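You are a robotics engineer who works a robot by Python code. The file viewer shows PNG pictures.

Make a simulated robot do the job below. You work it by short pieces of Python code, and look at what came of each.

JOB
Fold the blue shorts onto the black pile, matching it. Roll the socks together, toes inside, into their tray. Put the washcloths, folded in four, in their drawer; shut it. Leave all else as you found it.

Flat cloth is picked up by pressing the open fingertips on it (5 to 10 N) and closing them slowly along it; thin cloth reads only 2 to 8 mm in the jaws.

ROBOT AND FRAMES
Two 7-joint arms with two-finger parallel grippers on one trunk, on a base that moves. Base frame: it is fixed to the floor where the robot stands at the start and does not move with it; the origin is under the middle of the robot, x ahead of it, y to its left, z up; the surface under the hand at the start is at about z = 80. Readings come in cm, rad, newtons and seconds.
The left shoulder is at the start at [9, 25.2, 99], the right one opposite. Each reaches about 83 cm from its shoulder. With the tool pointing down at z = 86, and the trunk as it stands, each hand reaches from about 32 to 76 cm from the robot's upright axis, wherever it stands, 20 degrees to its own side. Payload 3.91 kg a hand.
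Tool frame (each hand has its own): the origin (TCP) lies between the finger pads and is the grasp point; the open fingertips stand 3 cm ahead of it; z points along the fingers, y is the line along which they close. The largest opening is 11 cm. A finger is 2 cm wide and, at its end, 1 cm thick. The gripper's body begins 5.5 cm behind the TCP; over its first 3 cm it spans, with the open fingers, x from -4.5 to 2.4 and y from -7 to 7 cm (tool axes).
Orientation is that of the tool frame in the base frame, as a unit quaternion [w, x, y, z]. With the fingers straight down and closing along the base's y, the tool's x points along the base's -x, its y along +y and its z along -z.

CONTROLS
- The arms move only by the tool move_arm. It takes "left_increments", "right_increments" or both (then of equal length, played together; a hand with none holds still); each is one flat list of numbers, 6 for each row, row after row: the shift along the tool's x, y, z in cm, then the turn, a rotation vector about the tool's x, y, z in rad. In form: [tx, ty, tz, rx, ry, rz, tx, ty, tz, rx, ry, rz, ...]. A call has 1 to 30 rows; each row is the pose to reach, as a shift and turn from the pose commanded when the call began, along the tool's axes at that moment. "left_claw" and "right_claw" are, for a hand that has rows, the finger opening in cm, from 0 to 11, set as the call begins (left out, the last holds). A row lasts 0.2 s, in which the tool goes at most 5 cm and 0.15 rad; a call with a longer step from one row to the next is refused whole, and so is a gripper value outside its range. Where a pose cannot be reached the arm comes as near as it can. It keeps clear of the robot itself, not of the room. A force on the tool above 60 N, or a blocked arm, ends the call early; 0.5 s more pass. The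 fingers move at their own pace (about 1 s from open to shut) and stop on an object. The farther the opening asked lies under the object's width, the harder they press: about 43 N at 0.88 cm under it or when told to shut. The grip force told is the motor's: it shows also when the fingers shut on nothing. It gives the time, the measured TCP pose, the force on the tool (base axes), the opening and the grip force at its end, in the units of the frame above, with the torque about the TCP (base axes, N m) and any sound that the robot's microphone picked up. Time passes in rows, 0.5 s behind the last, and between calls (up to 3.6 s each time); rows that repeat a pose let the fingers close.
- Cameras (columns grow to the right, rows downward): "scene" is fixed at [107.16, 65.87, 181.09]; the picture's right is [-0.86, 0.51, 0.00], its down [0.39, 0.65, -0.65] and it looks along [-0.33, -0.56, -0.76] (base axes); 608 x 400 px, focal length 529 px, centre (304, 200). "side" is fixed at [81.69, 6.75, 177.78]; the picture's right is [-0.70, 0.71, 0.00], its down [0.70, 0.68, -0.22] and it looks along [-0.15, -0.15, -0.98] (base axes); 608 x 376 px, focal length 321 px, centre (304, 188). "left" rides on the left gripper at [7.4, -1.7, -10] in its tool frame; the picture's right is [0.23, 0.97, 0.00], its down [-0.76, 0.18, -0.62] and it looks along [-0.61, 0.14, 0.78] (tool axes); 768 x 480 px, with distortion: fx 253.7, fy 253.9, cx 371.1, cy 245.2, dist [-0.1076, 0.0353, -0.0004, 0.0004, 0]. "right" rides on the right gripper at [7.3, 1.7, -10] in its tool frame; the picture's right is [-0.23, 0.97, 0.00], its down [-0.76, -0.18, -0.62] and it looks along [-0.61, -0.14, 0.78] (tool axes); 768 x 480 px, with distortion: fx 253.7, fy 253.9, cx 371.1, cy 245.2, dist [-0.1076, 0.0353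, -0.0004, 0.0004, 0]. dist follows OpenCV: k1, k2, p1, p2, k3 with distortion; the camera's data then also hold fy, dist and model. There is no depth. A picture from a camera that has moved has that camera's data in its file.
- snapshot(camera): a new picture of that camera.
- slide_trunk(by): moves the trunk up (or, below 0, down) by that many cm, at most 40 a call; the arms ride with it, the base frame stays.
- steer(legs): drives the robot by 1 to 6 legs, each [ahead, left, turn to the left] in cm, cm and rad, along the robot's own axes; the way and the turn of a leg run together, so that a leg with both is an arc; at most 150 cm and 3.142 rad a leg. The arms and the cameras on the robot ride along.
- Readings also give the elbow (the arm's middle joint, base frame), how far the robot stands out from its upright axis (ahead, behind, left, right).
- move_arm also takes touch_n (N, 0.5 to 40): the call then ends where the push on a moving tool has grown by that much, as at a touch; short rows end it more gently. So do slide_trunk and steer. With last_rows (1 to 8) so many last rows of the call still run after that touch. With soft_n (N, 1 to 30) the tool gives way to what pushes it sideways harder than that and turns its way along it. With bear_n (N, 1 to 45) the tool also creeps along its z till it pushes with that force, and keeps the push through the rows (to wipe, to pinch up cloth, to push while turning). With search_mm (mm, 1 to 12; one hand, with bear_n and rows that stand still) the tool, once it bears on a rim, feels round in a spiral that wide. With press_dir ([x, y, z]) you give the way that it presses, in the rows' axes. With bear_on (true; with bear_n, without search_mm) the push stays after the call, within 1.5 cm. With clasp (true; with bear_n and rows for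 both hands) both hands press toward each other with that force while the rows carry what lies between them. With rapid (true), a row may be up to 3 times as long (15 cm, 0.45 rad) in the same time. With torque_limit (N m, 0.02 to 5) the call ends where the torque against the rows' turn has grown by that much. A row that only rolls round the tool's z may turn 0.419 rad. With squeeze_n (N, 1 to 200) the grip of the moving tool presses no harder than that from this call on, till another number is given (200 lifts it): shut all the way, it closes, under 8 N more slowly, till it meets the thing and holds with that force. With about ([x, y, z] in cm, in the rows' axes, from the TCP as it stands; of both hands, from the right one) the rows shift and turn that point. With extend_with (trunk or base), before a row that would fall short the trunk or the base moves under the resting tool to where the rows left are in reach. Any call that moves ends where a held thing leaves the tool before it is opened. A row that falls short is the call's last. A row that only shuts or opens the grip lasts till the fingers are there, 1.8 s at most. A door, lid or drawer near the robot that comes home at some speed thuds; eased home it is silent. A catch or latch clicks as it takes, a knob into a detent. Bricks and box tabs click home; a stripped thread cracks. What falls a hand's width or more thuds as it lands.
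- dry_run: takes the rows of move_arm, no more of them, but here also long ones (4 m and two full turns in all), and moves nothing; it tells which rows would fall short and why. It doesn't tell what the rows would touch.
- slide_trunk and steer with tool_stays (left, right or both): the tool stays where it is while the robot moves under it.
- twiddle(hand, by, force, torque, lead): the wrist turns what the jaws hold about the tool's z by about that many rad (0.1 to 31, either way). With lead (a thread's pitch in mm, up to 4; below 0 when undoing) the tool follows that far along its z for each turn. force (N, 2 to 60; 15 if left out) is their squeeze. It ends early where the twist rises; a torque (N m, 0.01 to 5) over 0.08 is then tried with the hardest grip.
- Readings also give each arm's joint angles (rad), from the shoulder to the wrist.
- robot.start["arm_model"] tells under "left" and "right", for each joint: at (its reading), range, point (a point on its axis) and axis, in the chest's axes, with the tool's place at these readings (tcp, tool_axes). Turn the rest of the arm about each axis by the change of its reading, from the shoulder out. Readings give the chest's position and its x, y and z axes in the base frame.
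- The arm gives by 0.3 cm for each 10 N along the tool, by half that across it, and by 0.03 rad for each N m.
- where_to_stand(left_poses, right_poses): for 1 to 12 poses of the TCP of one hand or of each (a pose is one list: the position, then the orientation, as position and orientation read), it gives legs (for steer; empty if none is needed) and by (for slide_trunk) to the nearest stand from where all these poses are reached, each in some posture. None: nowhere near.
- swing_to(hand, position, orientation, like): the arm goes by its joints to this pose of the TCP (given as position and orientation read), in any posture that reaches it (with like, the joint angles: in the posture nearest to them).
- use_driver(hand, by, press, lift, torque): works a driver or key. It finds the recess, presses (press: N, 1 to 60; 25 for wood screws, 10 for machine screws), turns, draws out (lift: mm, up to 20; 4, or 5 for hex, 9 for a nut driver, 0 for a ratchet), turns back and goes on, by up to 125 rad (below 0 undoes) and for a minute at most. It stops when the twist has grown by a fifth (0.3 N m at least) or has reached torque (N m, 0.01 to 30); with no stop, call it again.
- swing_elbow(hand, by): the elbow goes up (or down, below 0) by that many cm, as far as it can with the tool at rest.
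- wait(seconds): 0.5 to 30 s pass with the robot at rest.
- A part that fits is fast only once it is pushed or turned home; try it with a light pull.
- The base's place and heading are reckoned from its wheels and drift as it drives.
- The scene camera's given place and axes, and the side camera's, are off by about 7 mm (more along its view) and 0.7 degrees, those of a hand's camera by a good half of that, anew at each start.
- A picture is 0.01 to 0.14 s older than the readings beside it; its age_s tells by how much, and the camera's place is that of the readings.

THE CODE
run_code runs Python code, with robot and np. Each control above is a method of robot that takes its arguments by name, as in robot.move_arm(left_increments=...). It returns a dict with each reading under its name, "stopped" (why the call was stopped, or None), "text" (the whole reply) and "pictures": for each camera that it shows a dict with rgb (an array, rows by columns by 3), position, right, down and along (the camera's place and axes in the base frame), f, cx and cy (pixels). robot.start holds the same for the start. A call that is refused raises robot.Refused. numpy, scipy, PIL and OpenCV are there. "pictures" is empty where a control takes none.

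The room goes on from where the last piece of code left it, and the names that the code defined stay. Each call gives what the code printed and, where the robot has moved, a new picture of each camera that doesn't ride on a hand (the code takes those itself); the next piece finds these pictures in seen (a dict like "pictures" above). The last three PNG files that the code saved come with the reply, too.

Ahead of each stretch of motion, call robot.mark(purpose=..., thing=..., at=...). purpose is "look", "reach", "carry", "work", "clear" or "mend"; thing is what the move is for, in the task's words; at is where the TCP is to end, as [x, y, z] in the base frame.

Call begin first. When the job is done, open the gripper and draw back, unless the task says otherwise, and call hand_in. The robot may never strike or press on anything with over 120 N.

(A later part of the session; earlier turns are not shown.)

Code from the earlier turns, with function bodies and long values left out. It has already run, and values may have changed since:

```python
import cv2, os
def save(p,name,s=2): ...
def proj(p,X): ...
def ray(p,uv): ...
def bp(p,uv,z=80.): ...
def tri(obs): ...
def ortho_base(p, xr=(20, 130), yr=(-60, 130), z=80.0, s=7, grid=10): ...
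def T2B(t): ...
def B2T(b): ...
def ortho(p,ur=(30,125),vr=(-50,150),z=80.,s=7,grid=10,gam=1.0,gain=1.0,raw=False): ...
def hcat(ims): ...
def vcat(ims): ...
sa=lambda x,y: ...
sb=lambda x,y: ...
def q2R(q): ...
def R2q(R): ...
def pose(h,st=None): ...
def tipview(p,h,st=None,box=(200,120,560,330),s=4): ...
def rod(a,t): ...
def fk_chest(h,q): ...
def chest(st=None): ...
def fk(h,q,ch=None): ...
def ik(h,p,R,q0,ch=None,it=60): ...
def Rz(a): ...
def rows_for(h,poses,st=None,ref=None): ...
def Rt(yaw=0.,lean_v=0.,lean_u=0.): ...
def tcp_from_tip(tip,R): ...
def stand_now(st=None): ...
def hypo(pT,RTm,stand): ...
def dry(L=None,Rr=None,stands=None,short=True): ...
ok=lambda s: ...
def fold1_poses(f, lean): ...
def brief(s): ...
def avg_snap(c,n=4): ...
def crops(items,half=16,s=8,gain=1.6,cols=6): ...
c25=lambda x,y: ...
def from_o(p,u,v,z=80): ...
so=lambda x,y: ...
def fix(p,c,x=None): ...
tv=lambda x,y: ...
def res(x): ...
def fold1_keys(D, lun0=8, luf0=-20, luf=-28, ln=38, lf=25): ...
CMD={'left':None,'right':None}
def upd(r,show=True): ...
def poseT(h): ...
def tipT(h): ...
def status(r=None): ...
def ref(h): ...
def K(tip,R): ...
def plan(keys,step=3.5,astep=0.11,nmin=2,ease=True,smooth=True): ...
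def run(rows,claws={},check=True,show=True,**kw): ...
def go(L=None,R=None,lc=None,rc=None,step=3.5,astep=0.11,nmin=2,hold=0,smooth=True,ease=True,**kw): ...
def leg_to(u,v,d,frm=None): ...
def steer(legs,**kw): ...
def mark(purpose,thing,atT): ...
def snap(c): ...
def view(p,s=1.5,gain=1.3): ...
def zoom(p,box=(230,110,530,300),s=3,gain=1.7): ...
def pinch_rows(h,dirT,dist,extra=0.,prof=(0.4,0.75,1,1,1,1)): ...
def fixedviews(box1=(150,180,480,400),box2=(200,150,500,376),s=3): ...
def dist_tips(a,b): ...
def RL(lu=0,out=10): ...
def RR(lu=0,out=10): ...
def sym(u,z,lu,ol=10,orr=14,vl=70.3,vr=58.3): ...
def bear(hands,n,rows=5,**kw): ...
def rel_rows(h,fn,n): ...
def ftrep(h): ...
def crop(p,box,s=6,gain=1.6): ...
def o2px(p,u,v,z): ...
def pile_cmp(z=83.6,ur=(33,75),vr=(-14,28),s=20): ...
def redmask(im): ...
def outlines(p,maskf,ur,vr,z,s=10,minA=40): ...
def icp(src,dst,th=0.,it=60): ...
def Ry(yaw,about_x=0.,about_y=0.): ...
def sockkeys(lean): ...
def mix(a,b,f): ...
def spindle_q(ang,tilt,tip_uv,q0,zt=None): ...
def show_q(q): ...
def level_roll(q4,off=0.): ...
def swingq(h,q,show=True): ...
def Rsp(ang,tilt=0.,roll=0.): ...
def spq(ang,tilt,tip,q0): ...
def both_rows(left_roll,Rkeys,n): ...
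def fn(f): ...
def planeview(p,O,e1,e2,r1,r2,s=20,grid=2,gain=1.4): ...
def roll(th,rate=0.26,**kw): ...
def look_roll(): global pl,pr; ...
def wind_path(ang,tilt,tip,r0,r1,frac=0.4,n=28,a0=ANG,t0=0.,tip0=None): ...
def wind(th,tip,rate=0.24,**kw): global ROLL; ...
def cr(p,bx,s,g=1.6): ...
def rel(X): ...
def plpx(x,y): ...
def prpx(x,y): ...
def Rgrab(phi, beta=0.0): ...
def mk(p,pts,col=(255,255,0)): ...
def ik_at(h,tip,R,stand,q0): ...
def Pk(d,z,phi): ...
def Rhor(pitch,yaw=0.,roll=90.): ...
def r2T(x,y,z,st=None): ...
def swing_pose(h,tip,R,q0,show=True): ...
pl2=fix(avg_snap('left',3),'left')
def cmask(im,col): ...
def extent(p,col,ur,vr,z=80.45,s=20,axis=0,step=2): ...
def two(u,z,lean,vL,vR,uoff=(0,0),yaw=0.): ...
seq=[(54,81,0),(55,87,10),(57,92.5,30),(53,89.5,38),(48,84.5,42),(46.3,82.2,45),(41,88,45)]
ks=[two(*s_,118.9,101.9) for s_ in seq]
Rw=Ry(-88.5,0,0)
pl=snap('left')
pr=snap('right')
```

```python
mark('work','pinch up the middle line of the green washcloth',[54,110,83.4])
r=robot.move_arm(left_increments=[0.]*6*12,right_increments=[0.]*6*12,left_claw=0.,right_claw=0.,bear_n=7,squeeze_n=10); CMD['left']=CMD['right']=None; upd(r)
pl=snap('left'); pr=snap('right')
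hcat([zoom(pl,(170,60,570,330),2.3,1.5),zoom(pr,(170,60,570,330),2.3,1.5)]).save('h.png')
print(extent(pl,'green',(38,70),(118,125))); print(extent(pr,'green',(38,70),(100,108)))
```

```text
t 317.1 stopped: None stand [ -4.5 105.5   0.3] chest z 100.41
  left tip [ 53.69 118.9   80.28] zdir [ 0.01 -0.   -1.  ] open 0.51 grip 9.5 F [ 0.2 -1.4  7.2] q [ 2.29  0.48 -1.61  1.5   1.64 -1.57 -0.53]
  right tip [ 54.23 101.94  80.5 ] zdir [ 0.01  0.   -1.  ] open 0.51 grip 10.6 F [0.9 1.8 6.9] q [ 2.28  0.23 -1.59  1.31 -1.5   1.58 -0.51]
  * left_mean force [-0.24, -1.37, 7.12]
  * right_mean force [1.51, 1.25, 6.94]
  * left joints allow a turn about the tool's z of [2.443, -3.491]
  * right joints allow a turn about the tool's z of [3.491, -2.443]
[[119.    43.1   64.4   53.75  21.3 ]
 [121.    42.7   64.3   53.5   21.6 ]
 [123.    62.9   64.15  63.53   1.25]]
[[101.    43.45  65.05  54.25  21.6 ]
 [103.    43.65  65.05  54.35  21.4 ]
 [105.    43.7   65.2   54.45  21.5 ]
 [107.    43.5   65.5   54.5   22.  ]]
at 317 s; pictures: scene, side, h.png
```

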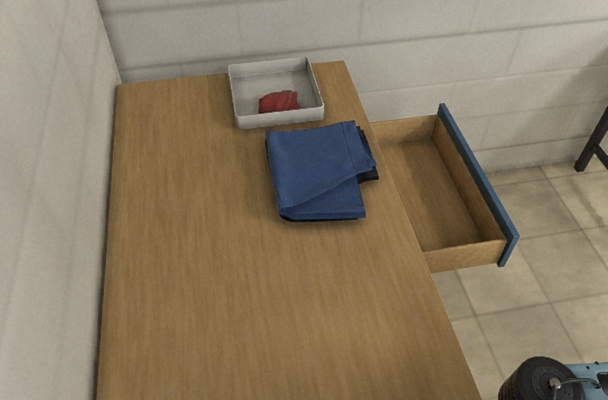

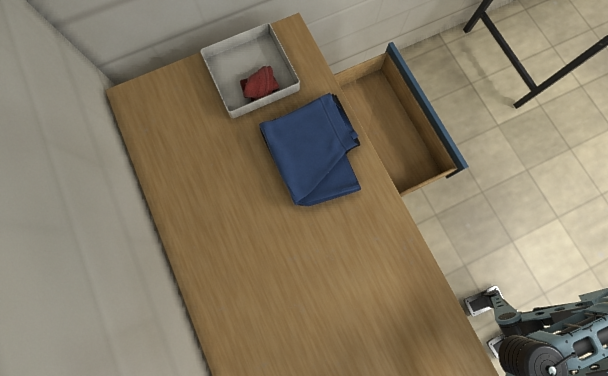

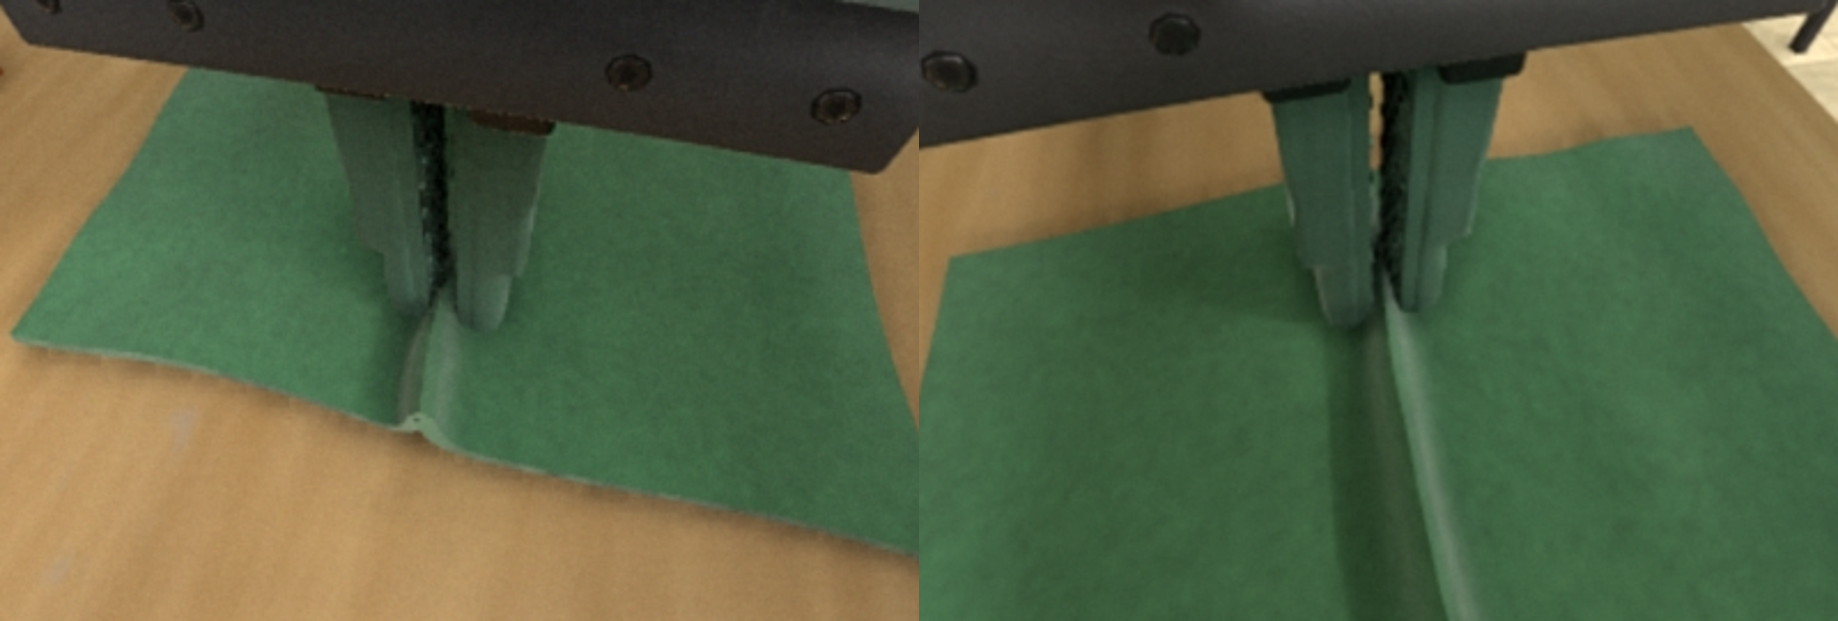

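```python
def two2(du,z,lean):
    R_=Ry(-88.5,-lean,0); return K([53.7+du,118.8,z-0.1],R_),K([54.25+du,102.05,z+0.1],R_)
ks=[two2(0.8,84,3),two2(3.5,89,14),two2(7.5,92.6,30)]
mark('work','fold the green washcloth in half',[60,110,95])
go(L=[k[0] for k in ks],R=[k[1] for k in ks],step=2.2,hold=1)
pl=snap('left'); pr=snap('right')
hcat([view(pl,1.2,1.4),view(pr,1.2,1.4)]).save('h.png')
planeview(pl,[0,122.8,0],[1,0,0],[0,0,1],(48,76),(78,98),30).save('o.png')
```

```text
t 319.6 stopped: None stand [ -4.5 105.5   0.3] chest z 100.31
  left tip [ 61.37 118.81  92.12] zdir [ 0.49  0.01 -0.87] open 0.49 grip 8.8 F [-0.4  0.1 -0.3] q [ 2.47  0.5  -1.58  1.57  1.34 -1.45 -0.46]
  right tip [ 61.82 101.94  92.2 ] zdir [ 0.5   0.01 -0.87] open 0.49 grip 10.3 F [ 0.5  0.6 -0.5] q [ 2.47  0.26 -1.59  1.41 -1.8   1.45 -0.42]
  * left joints allow a turn about the tool's z of [2.443, -3.491]
  * right joints allow a turn about the tool's z of [3.491, -2.618]
at 320 s; pictures: scene, side, h.png, o.png
```

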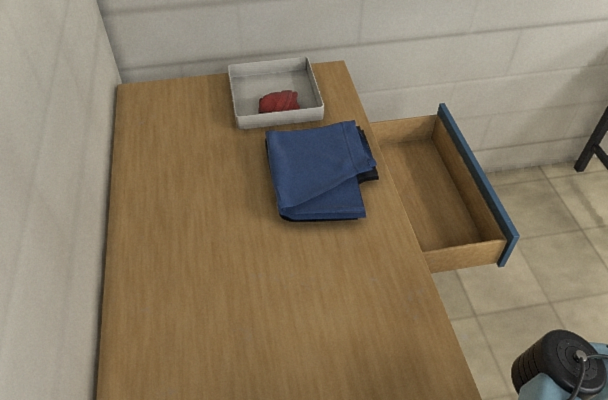

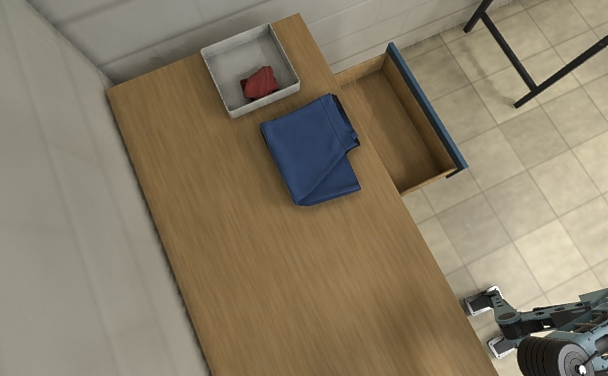

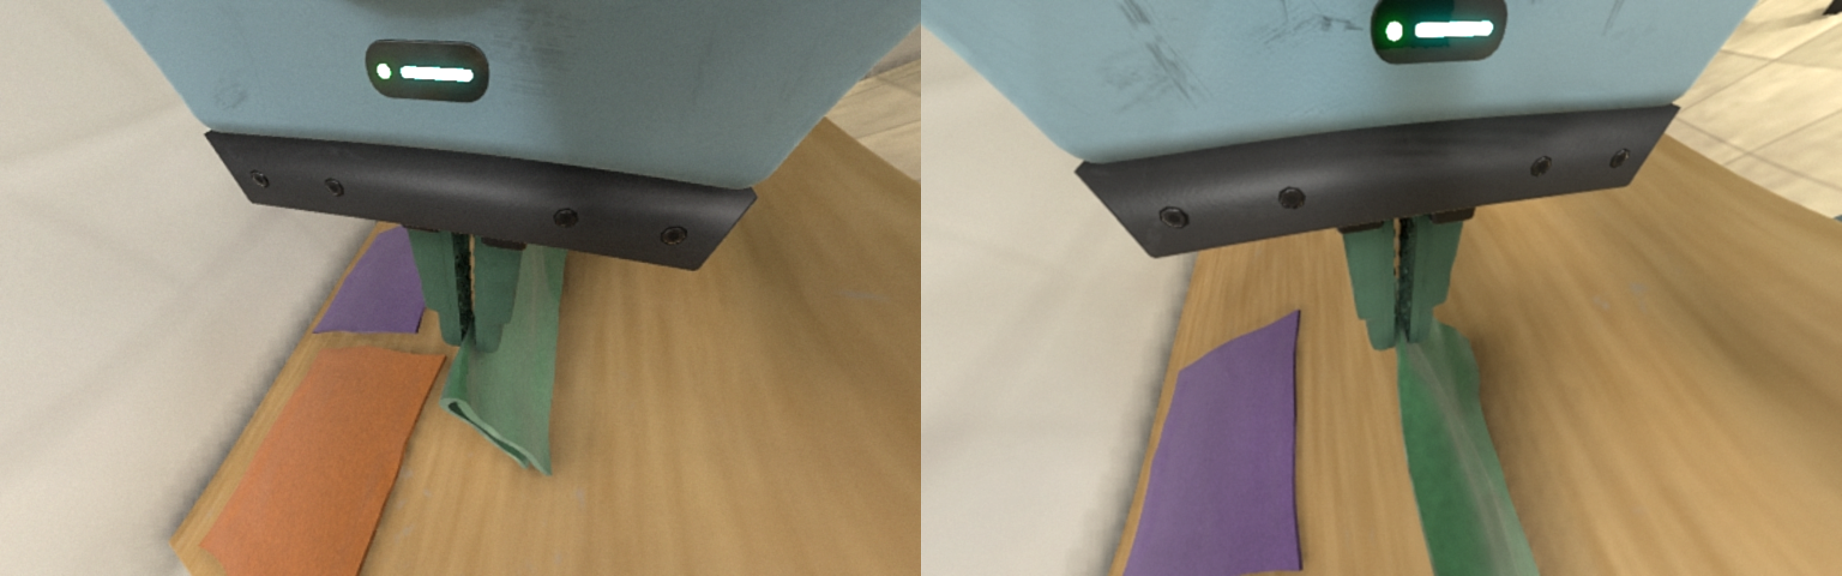

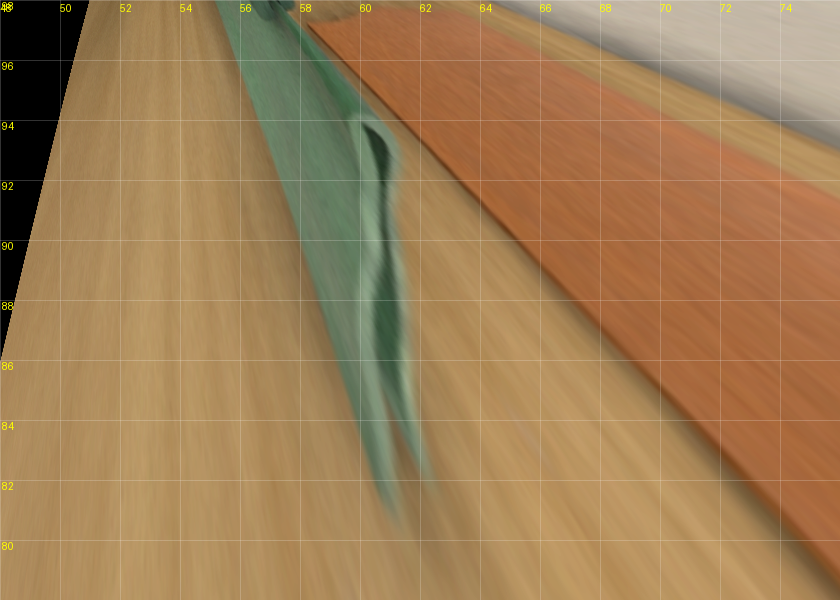

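```python
ks=[two2(5.6,90.6,33),two2(1.3,87.0,38),two2(-2.2,83.7,43),two2(-3.8,81.9,45)]
mark('work','fold the green washcloth in half',[48,110,84])
go(L=[k[0] for k in ks],R=[k[1] for k in ks],step=1.7)
pl=snap('left'); pr=snap('right')
hcat([view(pl,1.2,1.4),view(pr,1.2,1.4)]).save('h.png')
```

```text
t 322.7 stopped: None stand [ -4.5 105.5   0.3] chest z 100.48
  left tip [ 49.9  118.81  81.75] zdir [ 0.71  0.02 -0.71] open 0.48 grip 8.5 F [-0.   0.4  0. ] q [ 2.31  0.65 -1.76  2.26  0.78 -1.5   0.14]
  right tip [ 50.46 102.1   81.97] zdir [ 0.71  0.02 -0.71] open 0.49 grip 9.3 F [ 0.8  0.6 -0.2] q [ 2.35  0.36 -1.78  2.09 -2.3   1.5   0.23]
  * left joints allow a turn about the tool's z of [3.665, -4.538]
  * right joints allow a turn about the tool's z of [3.491, -3.665]
at 323 s; pictures: scene, side, h.png
```

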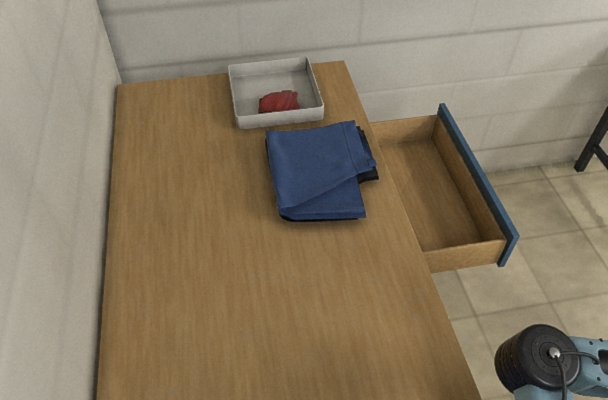

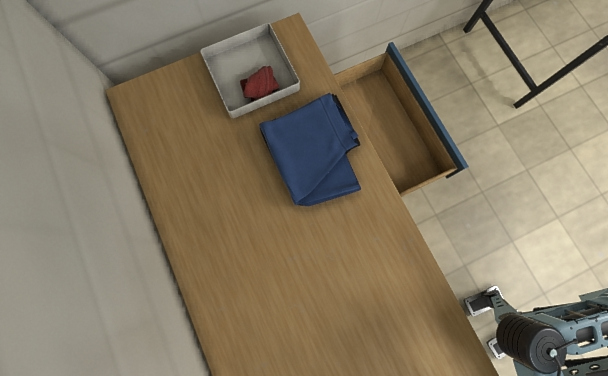

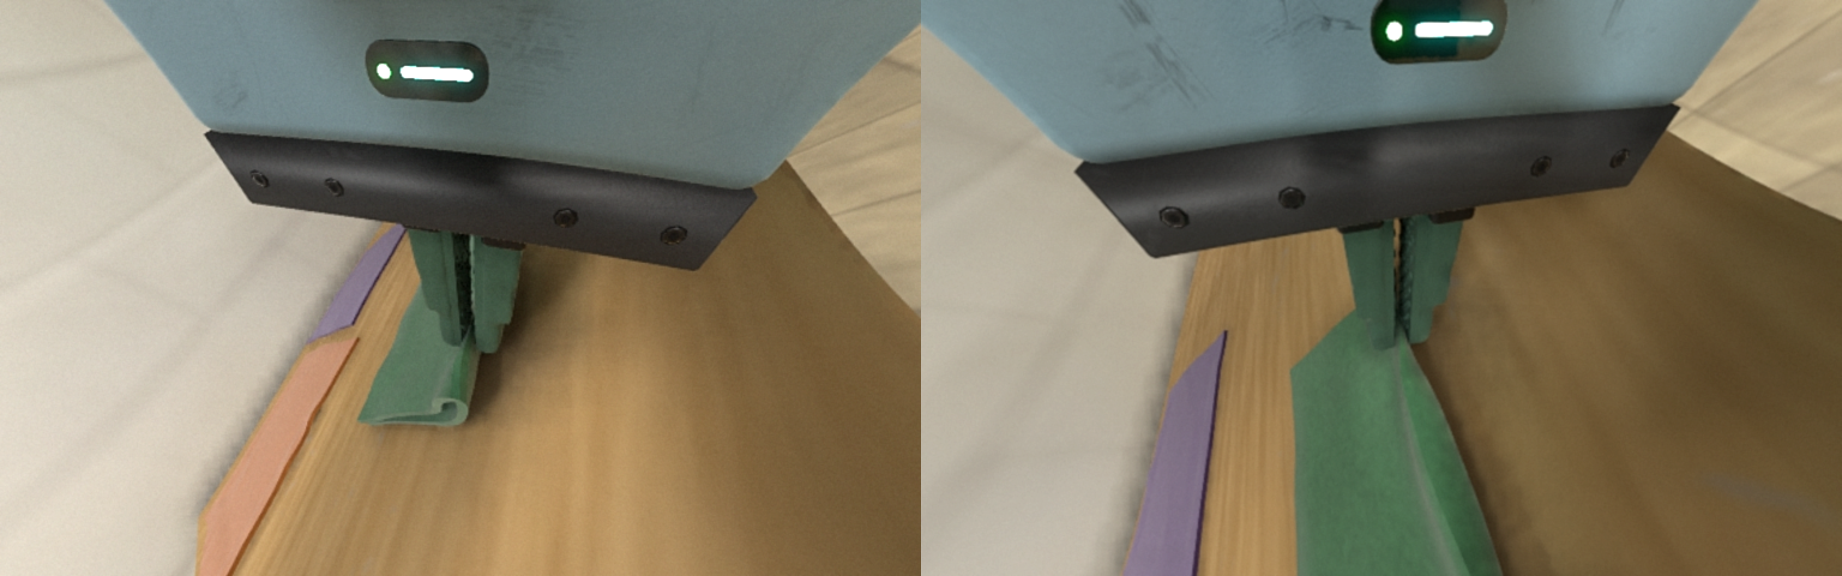

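```python
mark('clear','let go of the green washcloth',[46,110,90])
ks=[two2(-4.0,82.3,45)]
go(L=[k[0] for k in ks],R=[k[1] for k in ks],lc=2.2,rc=2.2,nmin=3,squeeze_n=200,show=False)
k1=two2(-6.6,84.8,43)
mark('reach','middle of the half-folded green washcloth',[53.5,110,93])
kl=[k1[0],K([48,124,92],Ry(-80,-22,6)),K([50,134,97],Ry(-60,0,10))]
kr=[k1[1],K([49,104,90],Ry(-55,-20,0)),K([53.5,110,90],Ry(0,0,0))]
print(brief(dry(kl,kr)))
go(L=kl,R=kr,step=3,astep=0.125)
pl=fix(avg_snap('left',3),'left'); pr=fix(avg_snap('right',3),'right')
hcat([view(pl,1.2,1.4),view(pr,1.2,1.4)]).save('h.png')
hcat([ortho(p,(42,68),(92,128),80.9,22,grid=2,gain=1.4) for p in (pl,pr)]).save('o.png')
```

```text
ok
t 327.8 stopped: None stand [ -4.6 105.5   0.3] chest z 100.28
  left tip [ 49.88 133.99  96.98] zdir [ 0.09 -0.15 -0.99] open 2.18 grip 0.0 F [-0.3  0.1  0.3] q [ 2.53  0.9  -1.44  1.62  1.85 -1.78 -0.26]
  right tip [ 53.51 110.07  90.08] zdir [-0.    0.01 -1.  ] open 2.19 grip 0.2 F [ 0.  -0.1 -0.5] q [ 2.43 -0.04 -1.52  1.01 -1.39  1.72 -2.07]
  * left joints allow a turn about the tool's z of [2.793, -3.316]
  * right joints allow a turn about the tool's z of [5.236, -0.873]
at 328 s; pictures: scene, side, h.png, o.png
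```

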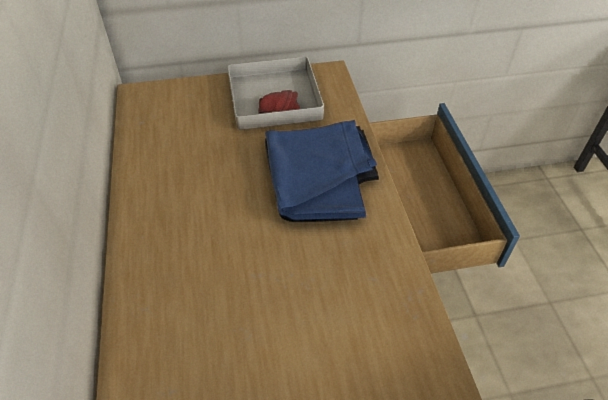

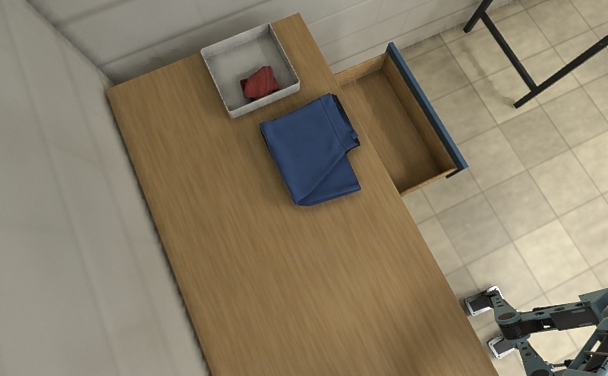

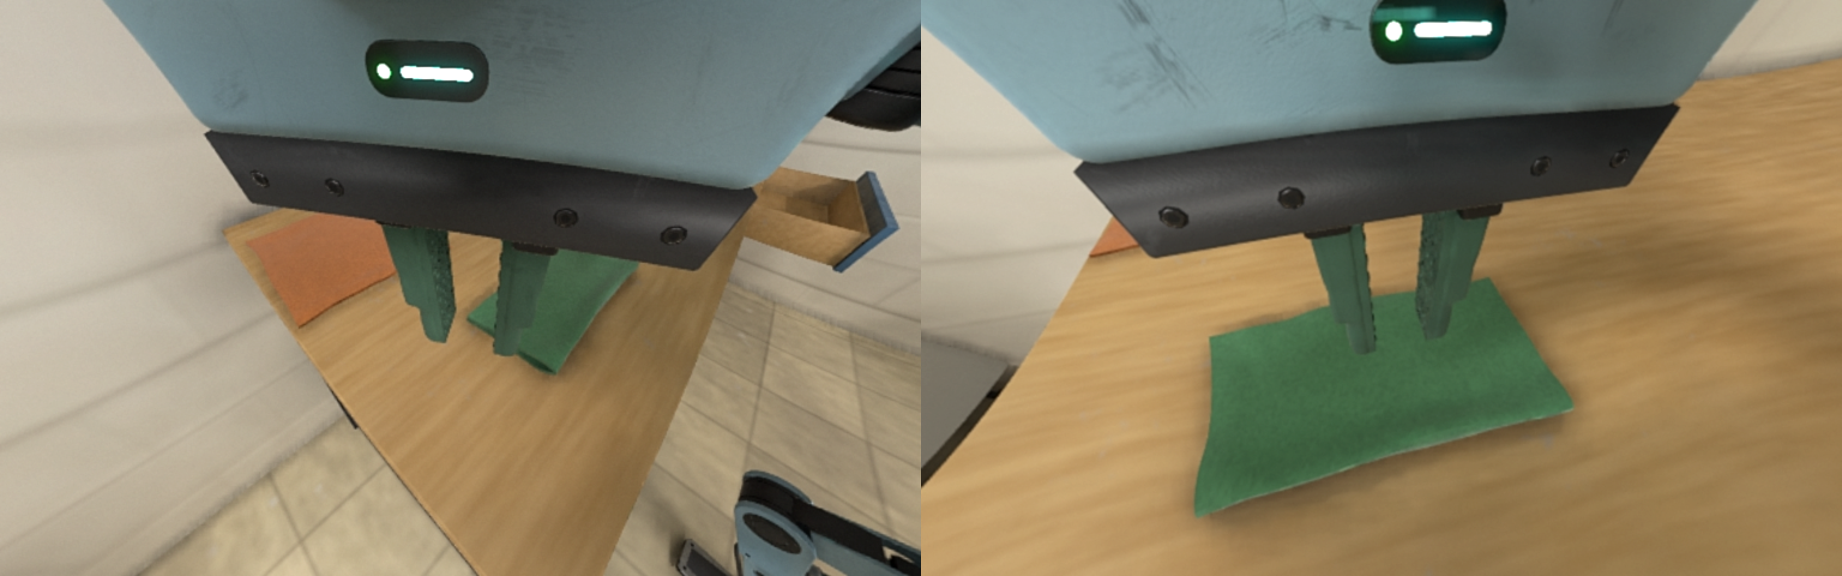

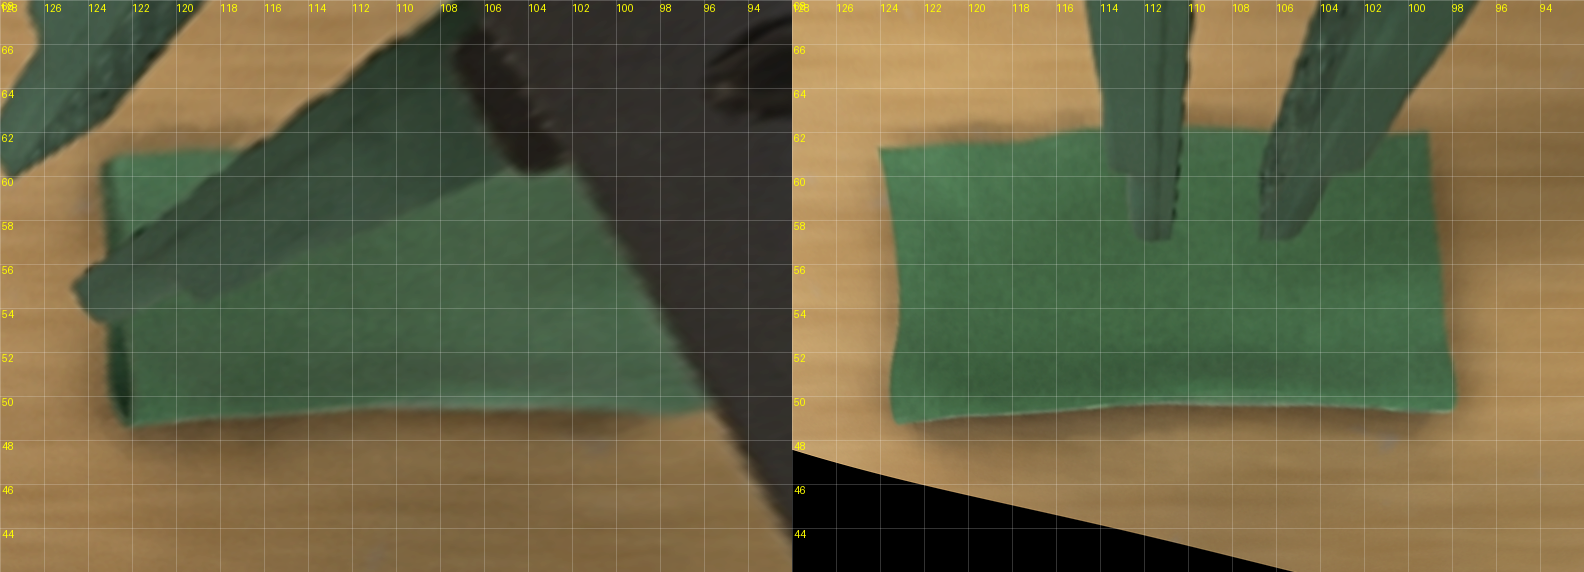

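```python
e=extent(pr,'green',(49,58),(94,127),z=81.0,axis=1,step=1); print(e)
Rq=Ry(1.5,0,0)
mark('reach','middle of the half-folded green washcloth',[54.6,110.85,83.8])
go(R=[K([54.6,110.85,81.9],Rq)],rc=4.4,step=2.5,show=False)
bear(['right'],9,6); ftrep('right')
pr=snap('right'); pl=snap('left')
hcat([zoom(pl,(200,120,440,320),3.6,1.5),view(pr,1.4,1.4)]).save('h.png')
print(extent(pr,'green',(49,56),(94,127),z=80.9,axis=1,step=1))
```

```text
[[ 50.    97.95 123.4  110.68  25.45]
 [ 51.    98.1  123.4  110.75  25.3 ]
 [ 52.    98.3  123.25 110.78  24.95]
 [ 53.    98.45 123.05 110.75  24.6 ]
 [ 54.    98.55 123.   110.78  24.45]
 [ 55.    98.6  123.   110.8   24.4 ]
 [ 56.    98.7  123.1  110.9   24.4 ]
 [ 57.    98.85 123.2  111.02  24.35]]
t 331.0 stopped: None stand [ -4.5 105.5   0.3] chest z 100.41
  left tip [ 49.82 133.98  97.  ] zdir [ 0.09 -0.14 -0.99] open 2.18 grip 0.0 F [-0.1  0.1  0.2] q [ 2.53  0.9  -1.44  1.62  1.85 -1.77 -0.26]
  right tip [ 54.65 110.97  80.72] zdir [-0.    0.01 -1.  ] open 4.39 grip 0.0 F [ 0.5 -0.4 10.2] q [ 2.3  -0.06 -1.62  1.   -1.46  1.57 -2.1 ]
  * left_mean force [-0.19, 0.19, 0.19]
  * right_mean force [0.41, -0.23, 3.81]
  * right joints allow a turn about the tool's z of [5.061, -0.873]
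right tool F [ -0.4  -0.3 -10.2] tool M [ 0.025  0.013 -0.01 ] y of contact (cm) -0.16
[[ 50.    97.35 123.8  110.57  26.45]
 [ 51.    97.55 123.8  110.68  26.25]
 [ 52.    98.   123.6  110.8   25.6 ]
 [ 53.    98.35 123.25 110.8   24.9 ]
 [ 54.    98.4  123.15 110.78  24.75]
 [ 55.    98.45 123.15 110.8   24.7 ]]
at 331 s; pictures: scene, side, h.png
```

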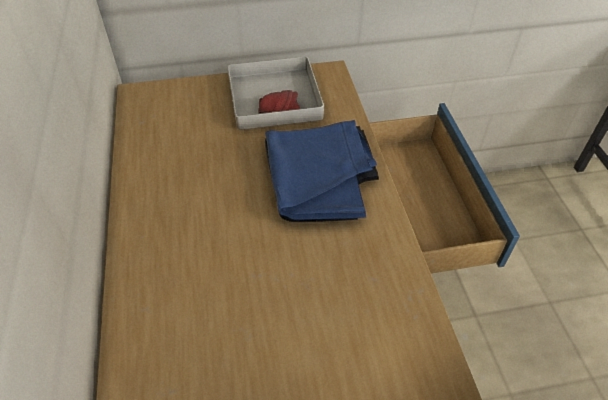

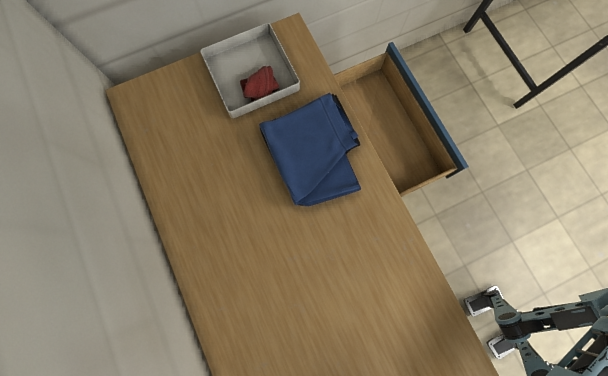

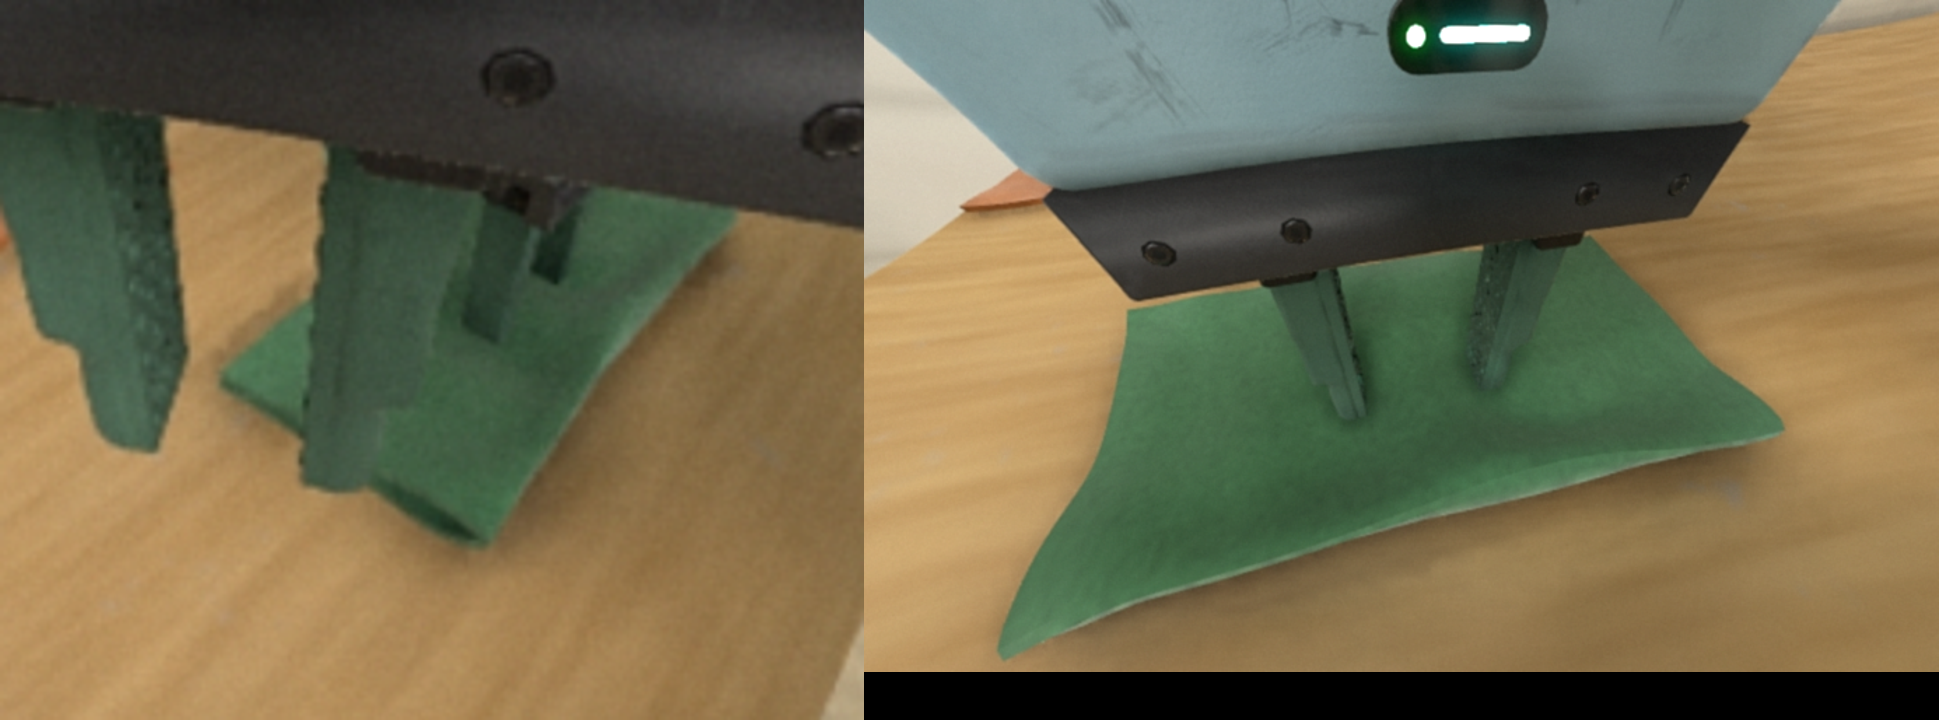

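```python
mark('work','pinch up the second fold of the green washcloth',[54.6,110.9,83.7])
r=robot.move_arm(right_increments=[0.]*6*15,right_claw=0.,bear_n=9,squeeze_n=14); CMD['right']=None; upd(r)
pr=snap('right'); pl=snap('left')
hcat([zoom(pl,(200,120,440,320),3.6,1.5),view(pr,1.4,1.4)]).save('h.png')
print(extent(pr,'green',(49,56),(94,127),z=80.9,axis=1,step=1))
```

```text
t 337.3 stopped: None stand [ -4.5 105.5   0.3] chest z 100.41
  left tip [ 49.82 133.98  97.02] zdir [ 0.09 -0.14 -0.99] open 2.18 grip 0.0 F [-0.4  0.1  0.3] q [ 2.53  0.9  -1.44  1.62  1.85 -1.77 -0.26]
  right tip [ 54.63 110.95  80.75] zdir [ 0.    0.01 -1.  ] open 0.58 grip 15.4 F [ 0.2 -0.  10. ] q [ 2.3  -0.06 -1.62  1.01 -1.46  1.57 -2.09]
  * left_mean force [-0.26, 0.16, 0.2]
  * right_mean force [0.22, -0.05, 9.0]
  * right joints allow a turn about the tool's z of [5.061, -0.873]
[[ 50.    98.85 121.45 110.15  22.6 ]
 [ 51.    99.2  121.35 110.28  22.15]
 [ 52.    99.7  121.15 110.43  21.45]
 [ 53.   100.   121.2  110.6   21.2 ]
 [ 54.    99.95 121.3  110.62  21.35]
 [ 55.    99.7  121.4  110.55  21.7 ]]
at 337 s; pictures: scene, side, h.png
```

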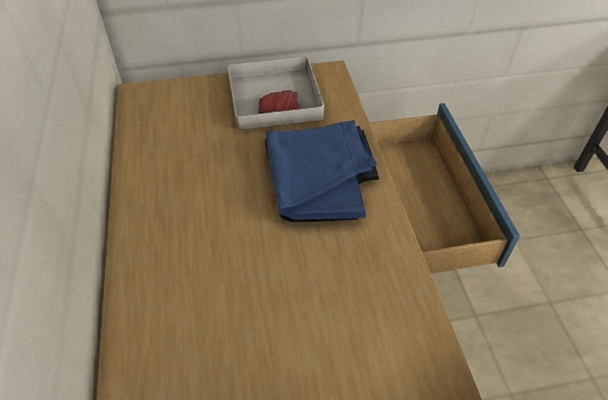

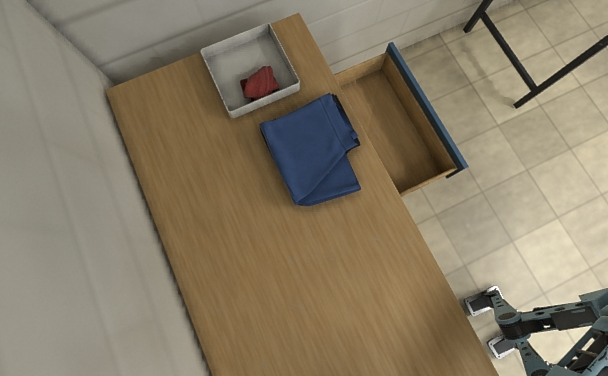

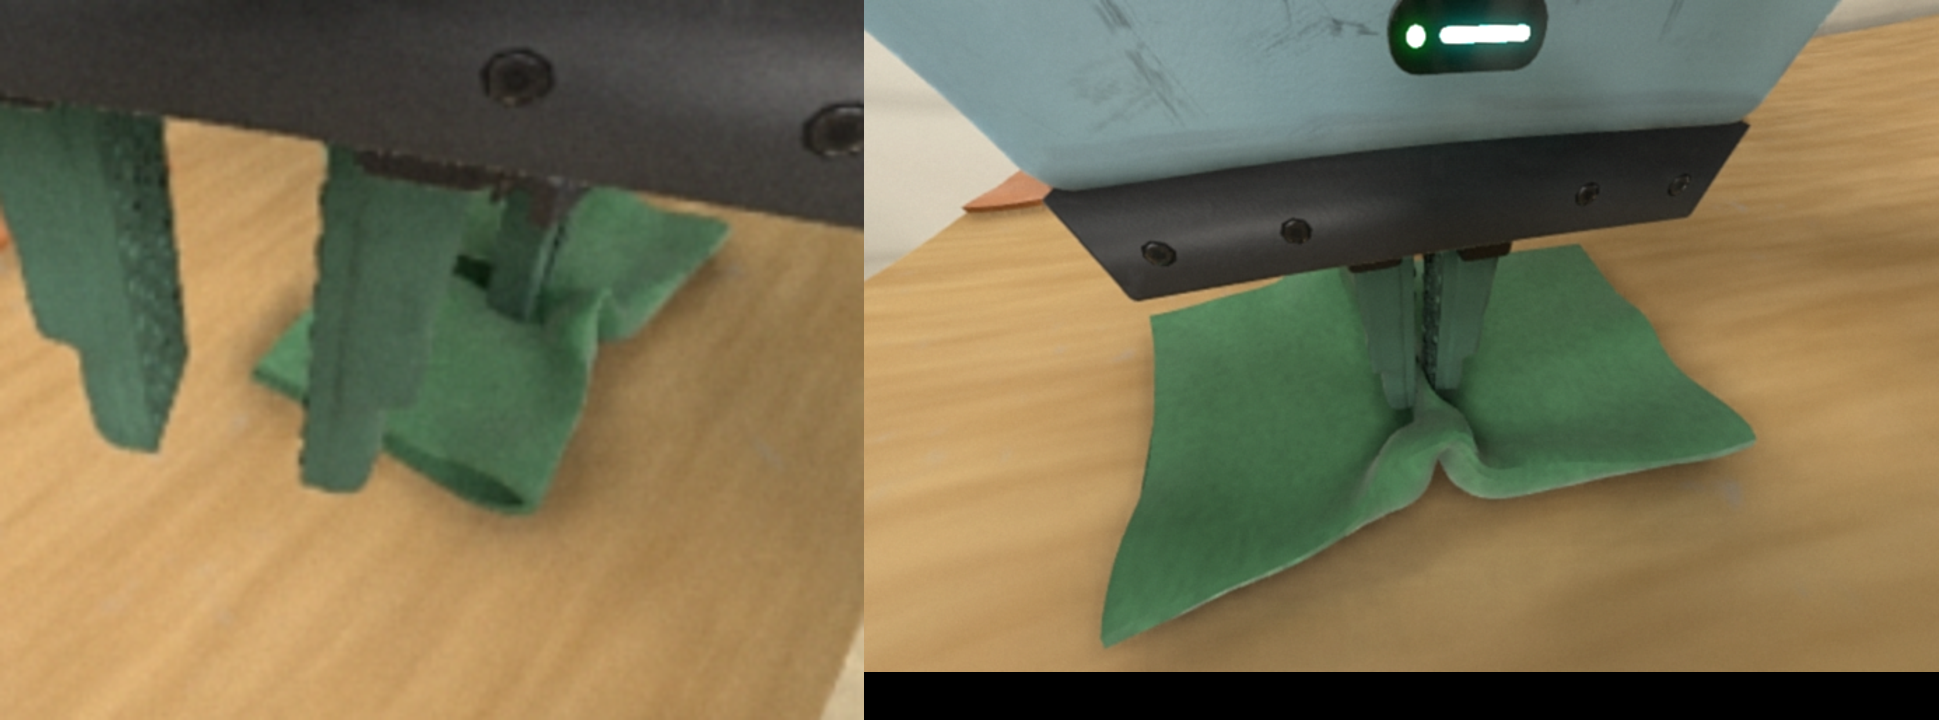

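```python
t0=tipT('right'); Rn=poseT('right')[1]
mark('work','fold the green washcloth in four',t0+[0,0,16])
kl=[K([64,131,95],Ry(-112,4,12))]
print(brief(dry(kl,[K(t0+[0,0,6],Rn)])))
go(L=kl,R=[K(t0+[0,0,6],Rn)],step=3)
pr=snap('right'); pl=snap('left')
hcat([zoom(pl,(200,100,480,320),3.3,1.5),view(pr,1.4,1.4)]).save('h.png')
```

```text
left  row 1 (row 1: the arm is stretched; short by 1.2 cm and 0.07 rad
Traceback (most recent call last):
  File "code132", line 5, in <module>
    go(L=kl,R=[K(t0+[0,0,6],Rn)],step=3)
    ~~^^^^^^^^^^^^^^^^^^^^^^^^^^^^^^^^^^
  File "code15", line 68, in go
    return run(rows,{h:c for h,c in (('left',lc),('right',rc)) if c is not None},**kw)
  File "code15", line 54, in run
    if not ok(t): raise RuntimeError(t)
                  ^^^^^^^^^^^^^^^^^^^^^
RuntimeError: left hand would fall short: row 10, 11 (row 10: the arm is stretched; short by 0.4 cm and 0.017 rad; no clear posture reaches the last pose from here; it does with the base 10.0 cm ahead and 0.0 to the left; it does with the tool turned by [0.035, -0.524, 0.052] rad about the base axes; with extend_with the robot looks for a place from which the rows are in reach)
at 337 s; pictures: scene, side
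```

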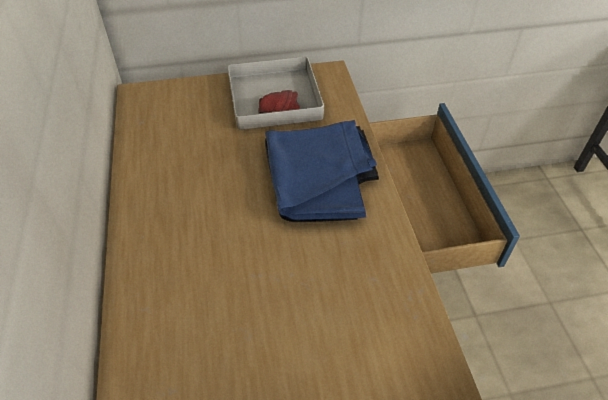

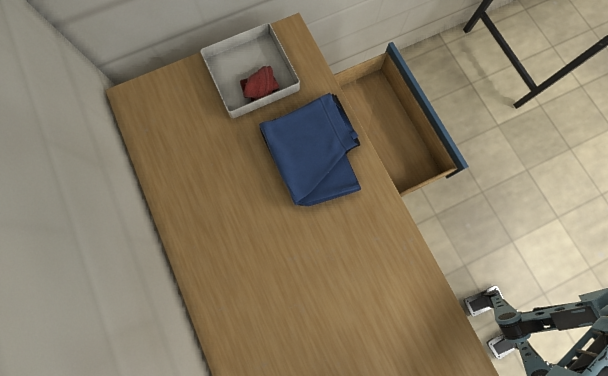

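```python
go(R=[K(t0+[0,0,6.5],Rn)],step=1.8)
pr=snap('right'); pl=snap('left')
hcat([zoom(pl,(200,120,440,320),3.6,1.5),view(pr,1.4,1.4)]).save('h.png')
```

```text
t 338.9 stopped: None stand [ -4.6 105.5   0.3] chest z 100.44
  left tip [ 49.88 133.99  97.  ] zdir [ 0.09 -0.14 -0.99] open 2.18 grip 0.0 F [-0.2  0.   0.2] q [ 2.53  0.9  -1.44  1.62  1.85 -1.77 -0.26]
  right tip [ 54.63 110.92  86.78] zdir [-0.  0. -1.] open 0.54 grip 13.4 F [ 0.4  0.4 -0.8] q [ 2.38 -0.07 -1.56  0.96 -1.42  1.67 -2.12]
  * right joints allow a turn about the tool's z of [5.236, -0.873]
at 339 s; pictures: scene, side, h.png
```

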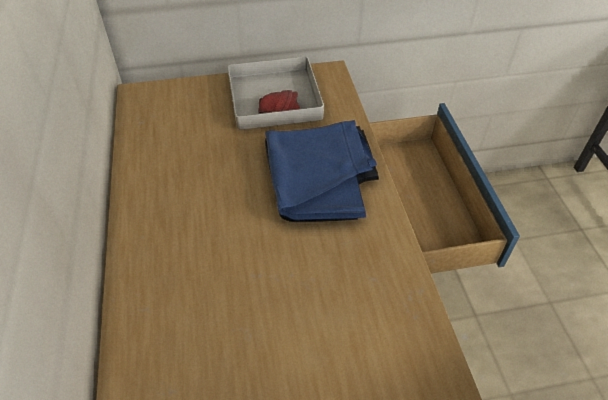

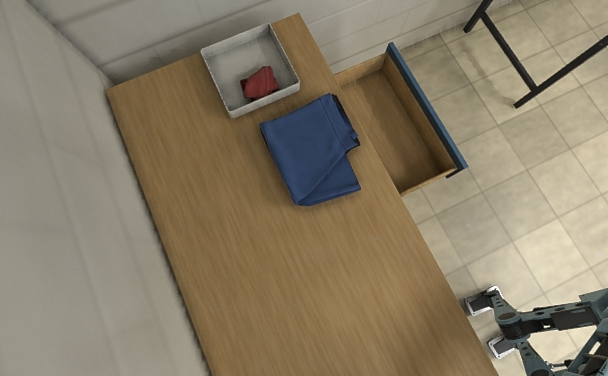

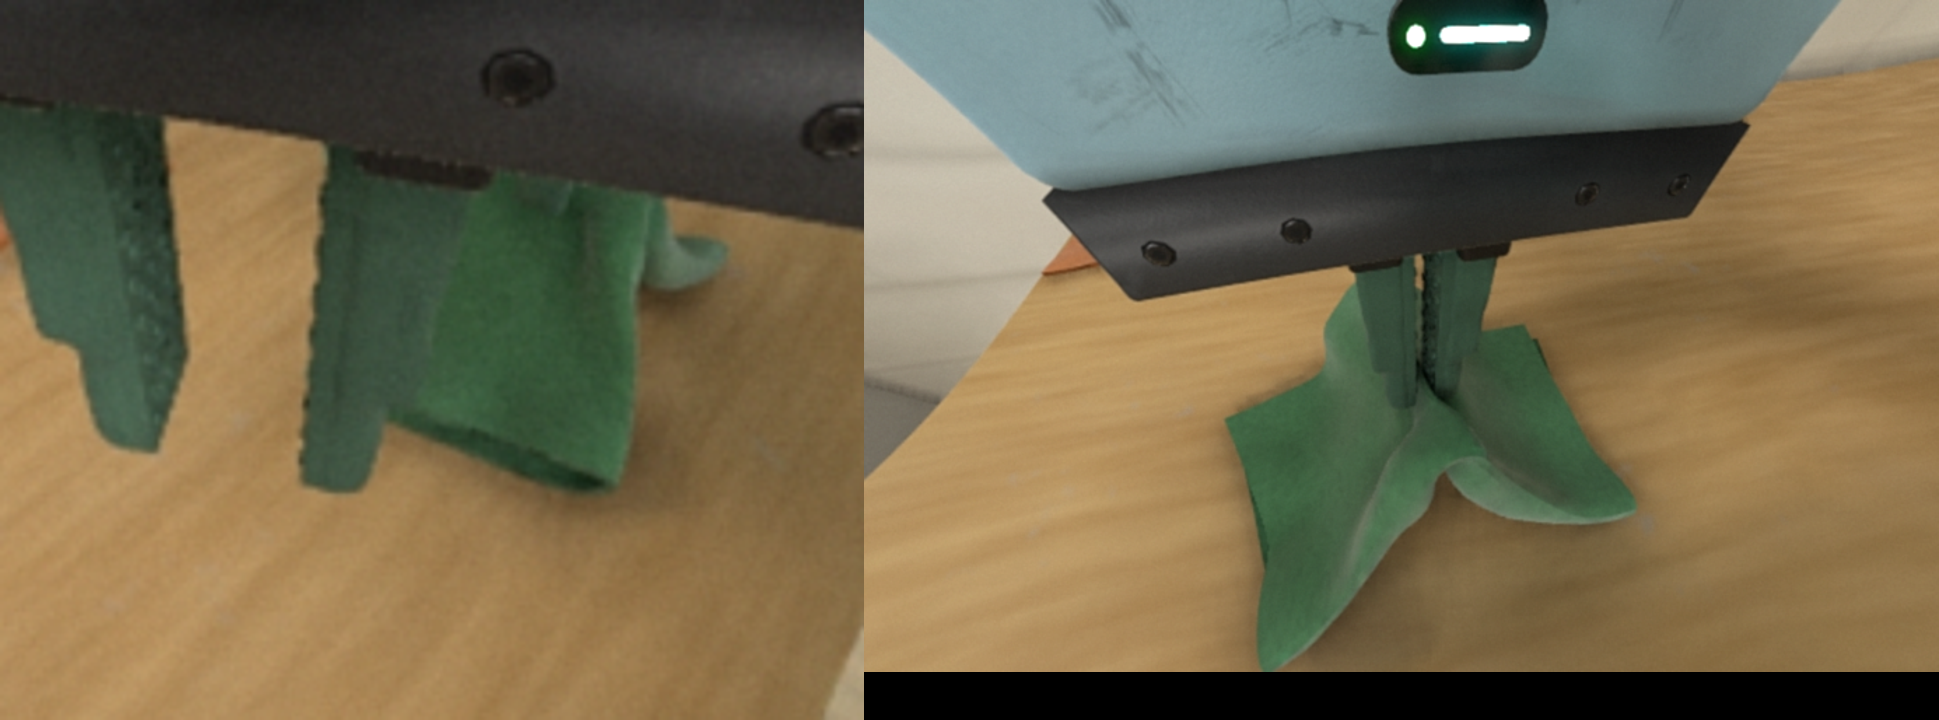

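```python
kl=[K([49,133,106],Ry(-82,-8,16))]; kr=[K(t0+[0,0,13.8],Rn)]
print(brief(dry(kl,kr)))
go(L=kl,R=kr,step=2.0,hold=1)
pr=snap('right'); pl=snap('left')
hcat([zoom(pl,(200,100,480,320),3.3,1.5),view(pr,1.4,1.4)]).save('h.png')
```

```text
ok
t 340.8 stopped: None stand [ -4.5 105.5   0.3] chest z 100.35
  left tip [ 48.86 132.97 106.03] zdir [ 0.17 -0.25 -0.95] open 2.18 grip 0.1 F [-0.2  0.2 -0.2] q [ 2.63  0.87 -1.32  1.54  1.93 -1.84 -0.64]
  right tip [ 54.64 111.01  94.55] zdir [-0.  0. -1.] open 0.54 grip 13.3 F [ 0.4  0.  -0.8] q [ 2.5  -0.14 -1.5   0.79 -1.37  1.79 -2.19]
  * left joints allow a turn about the tool's z of [2.269, -3.665]
  * right joints allow a turn about the tool's z of [5.236, -0.698]
at 341 s; pictures: scene, side, h.png
```

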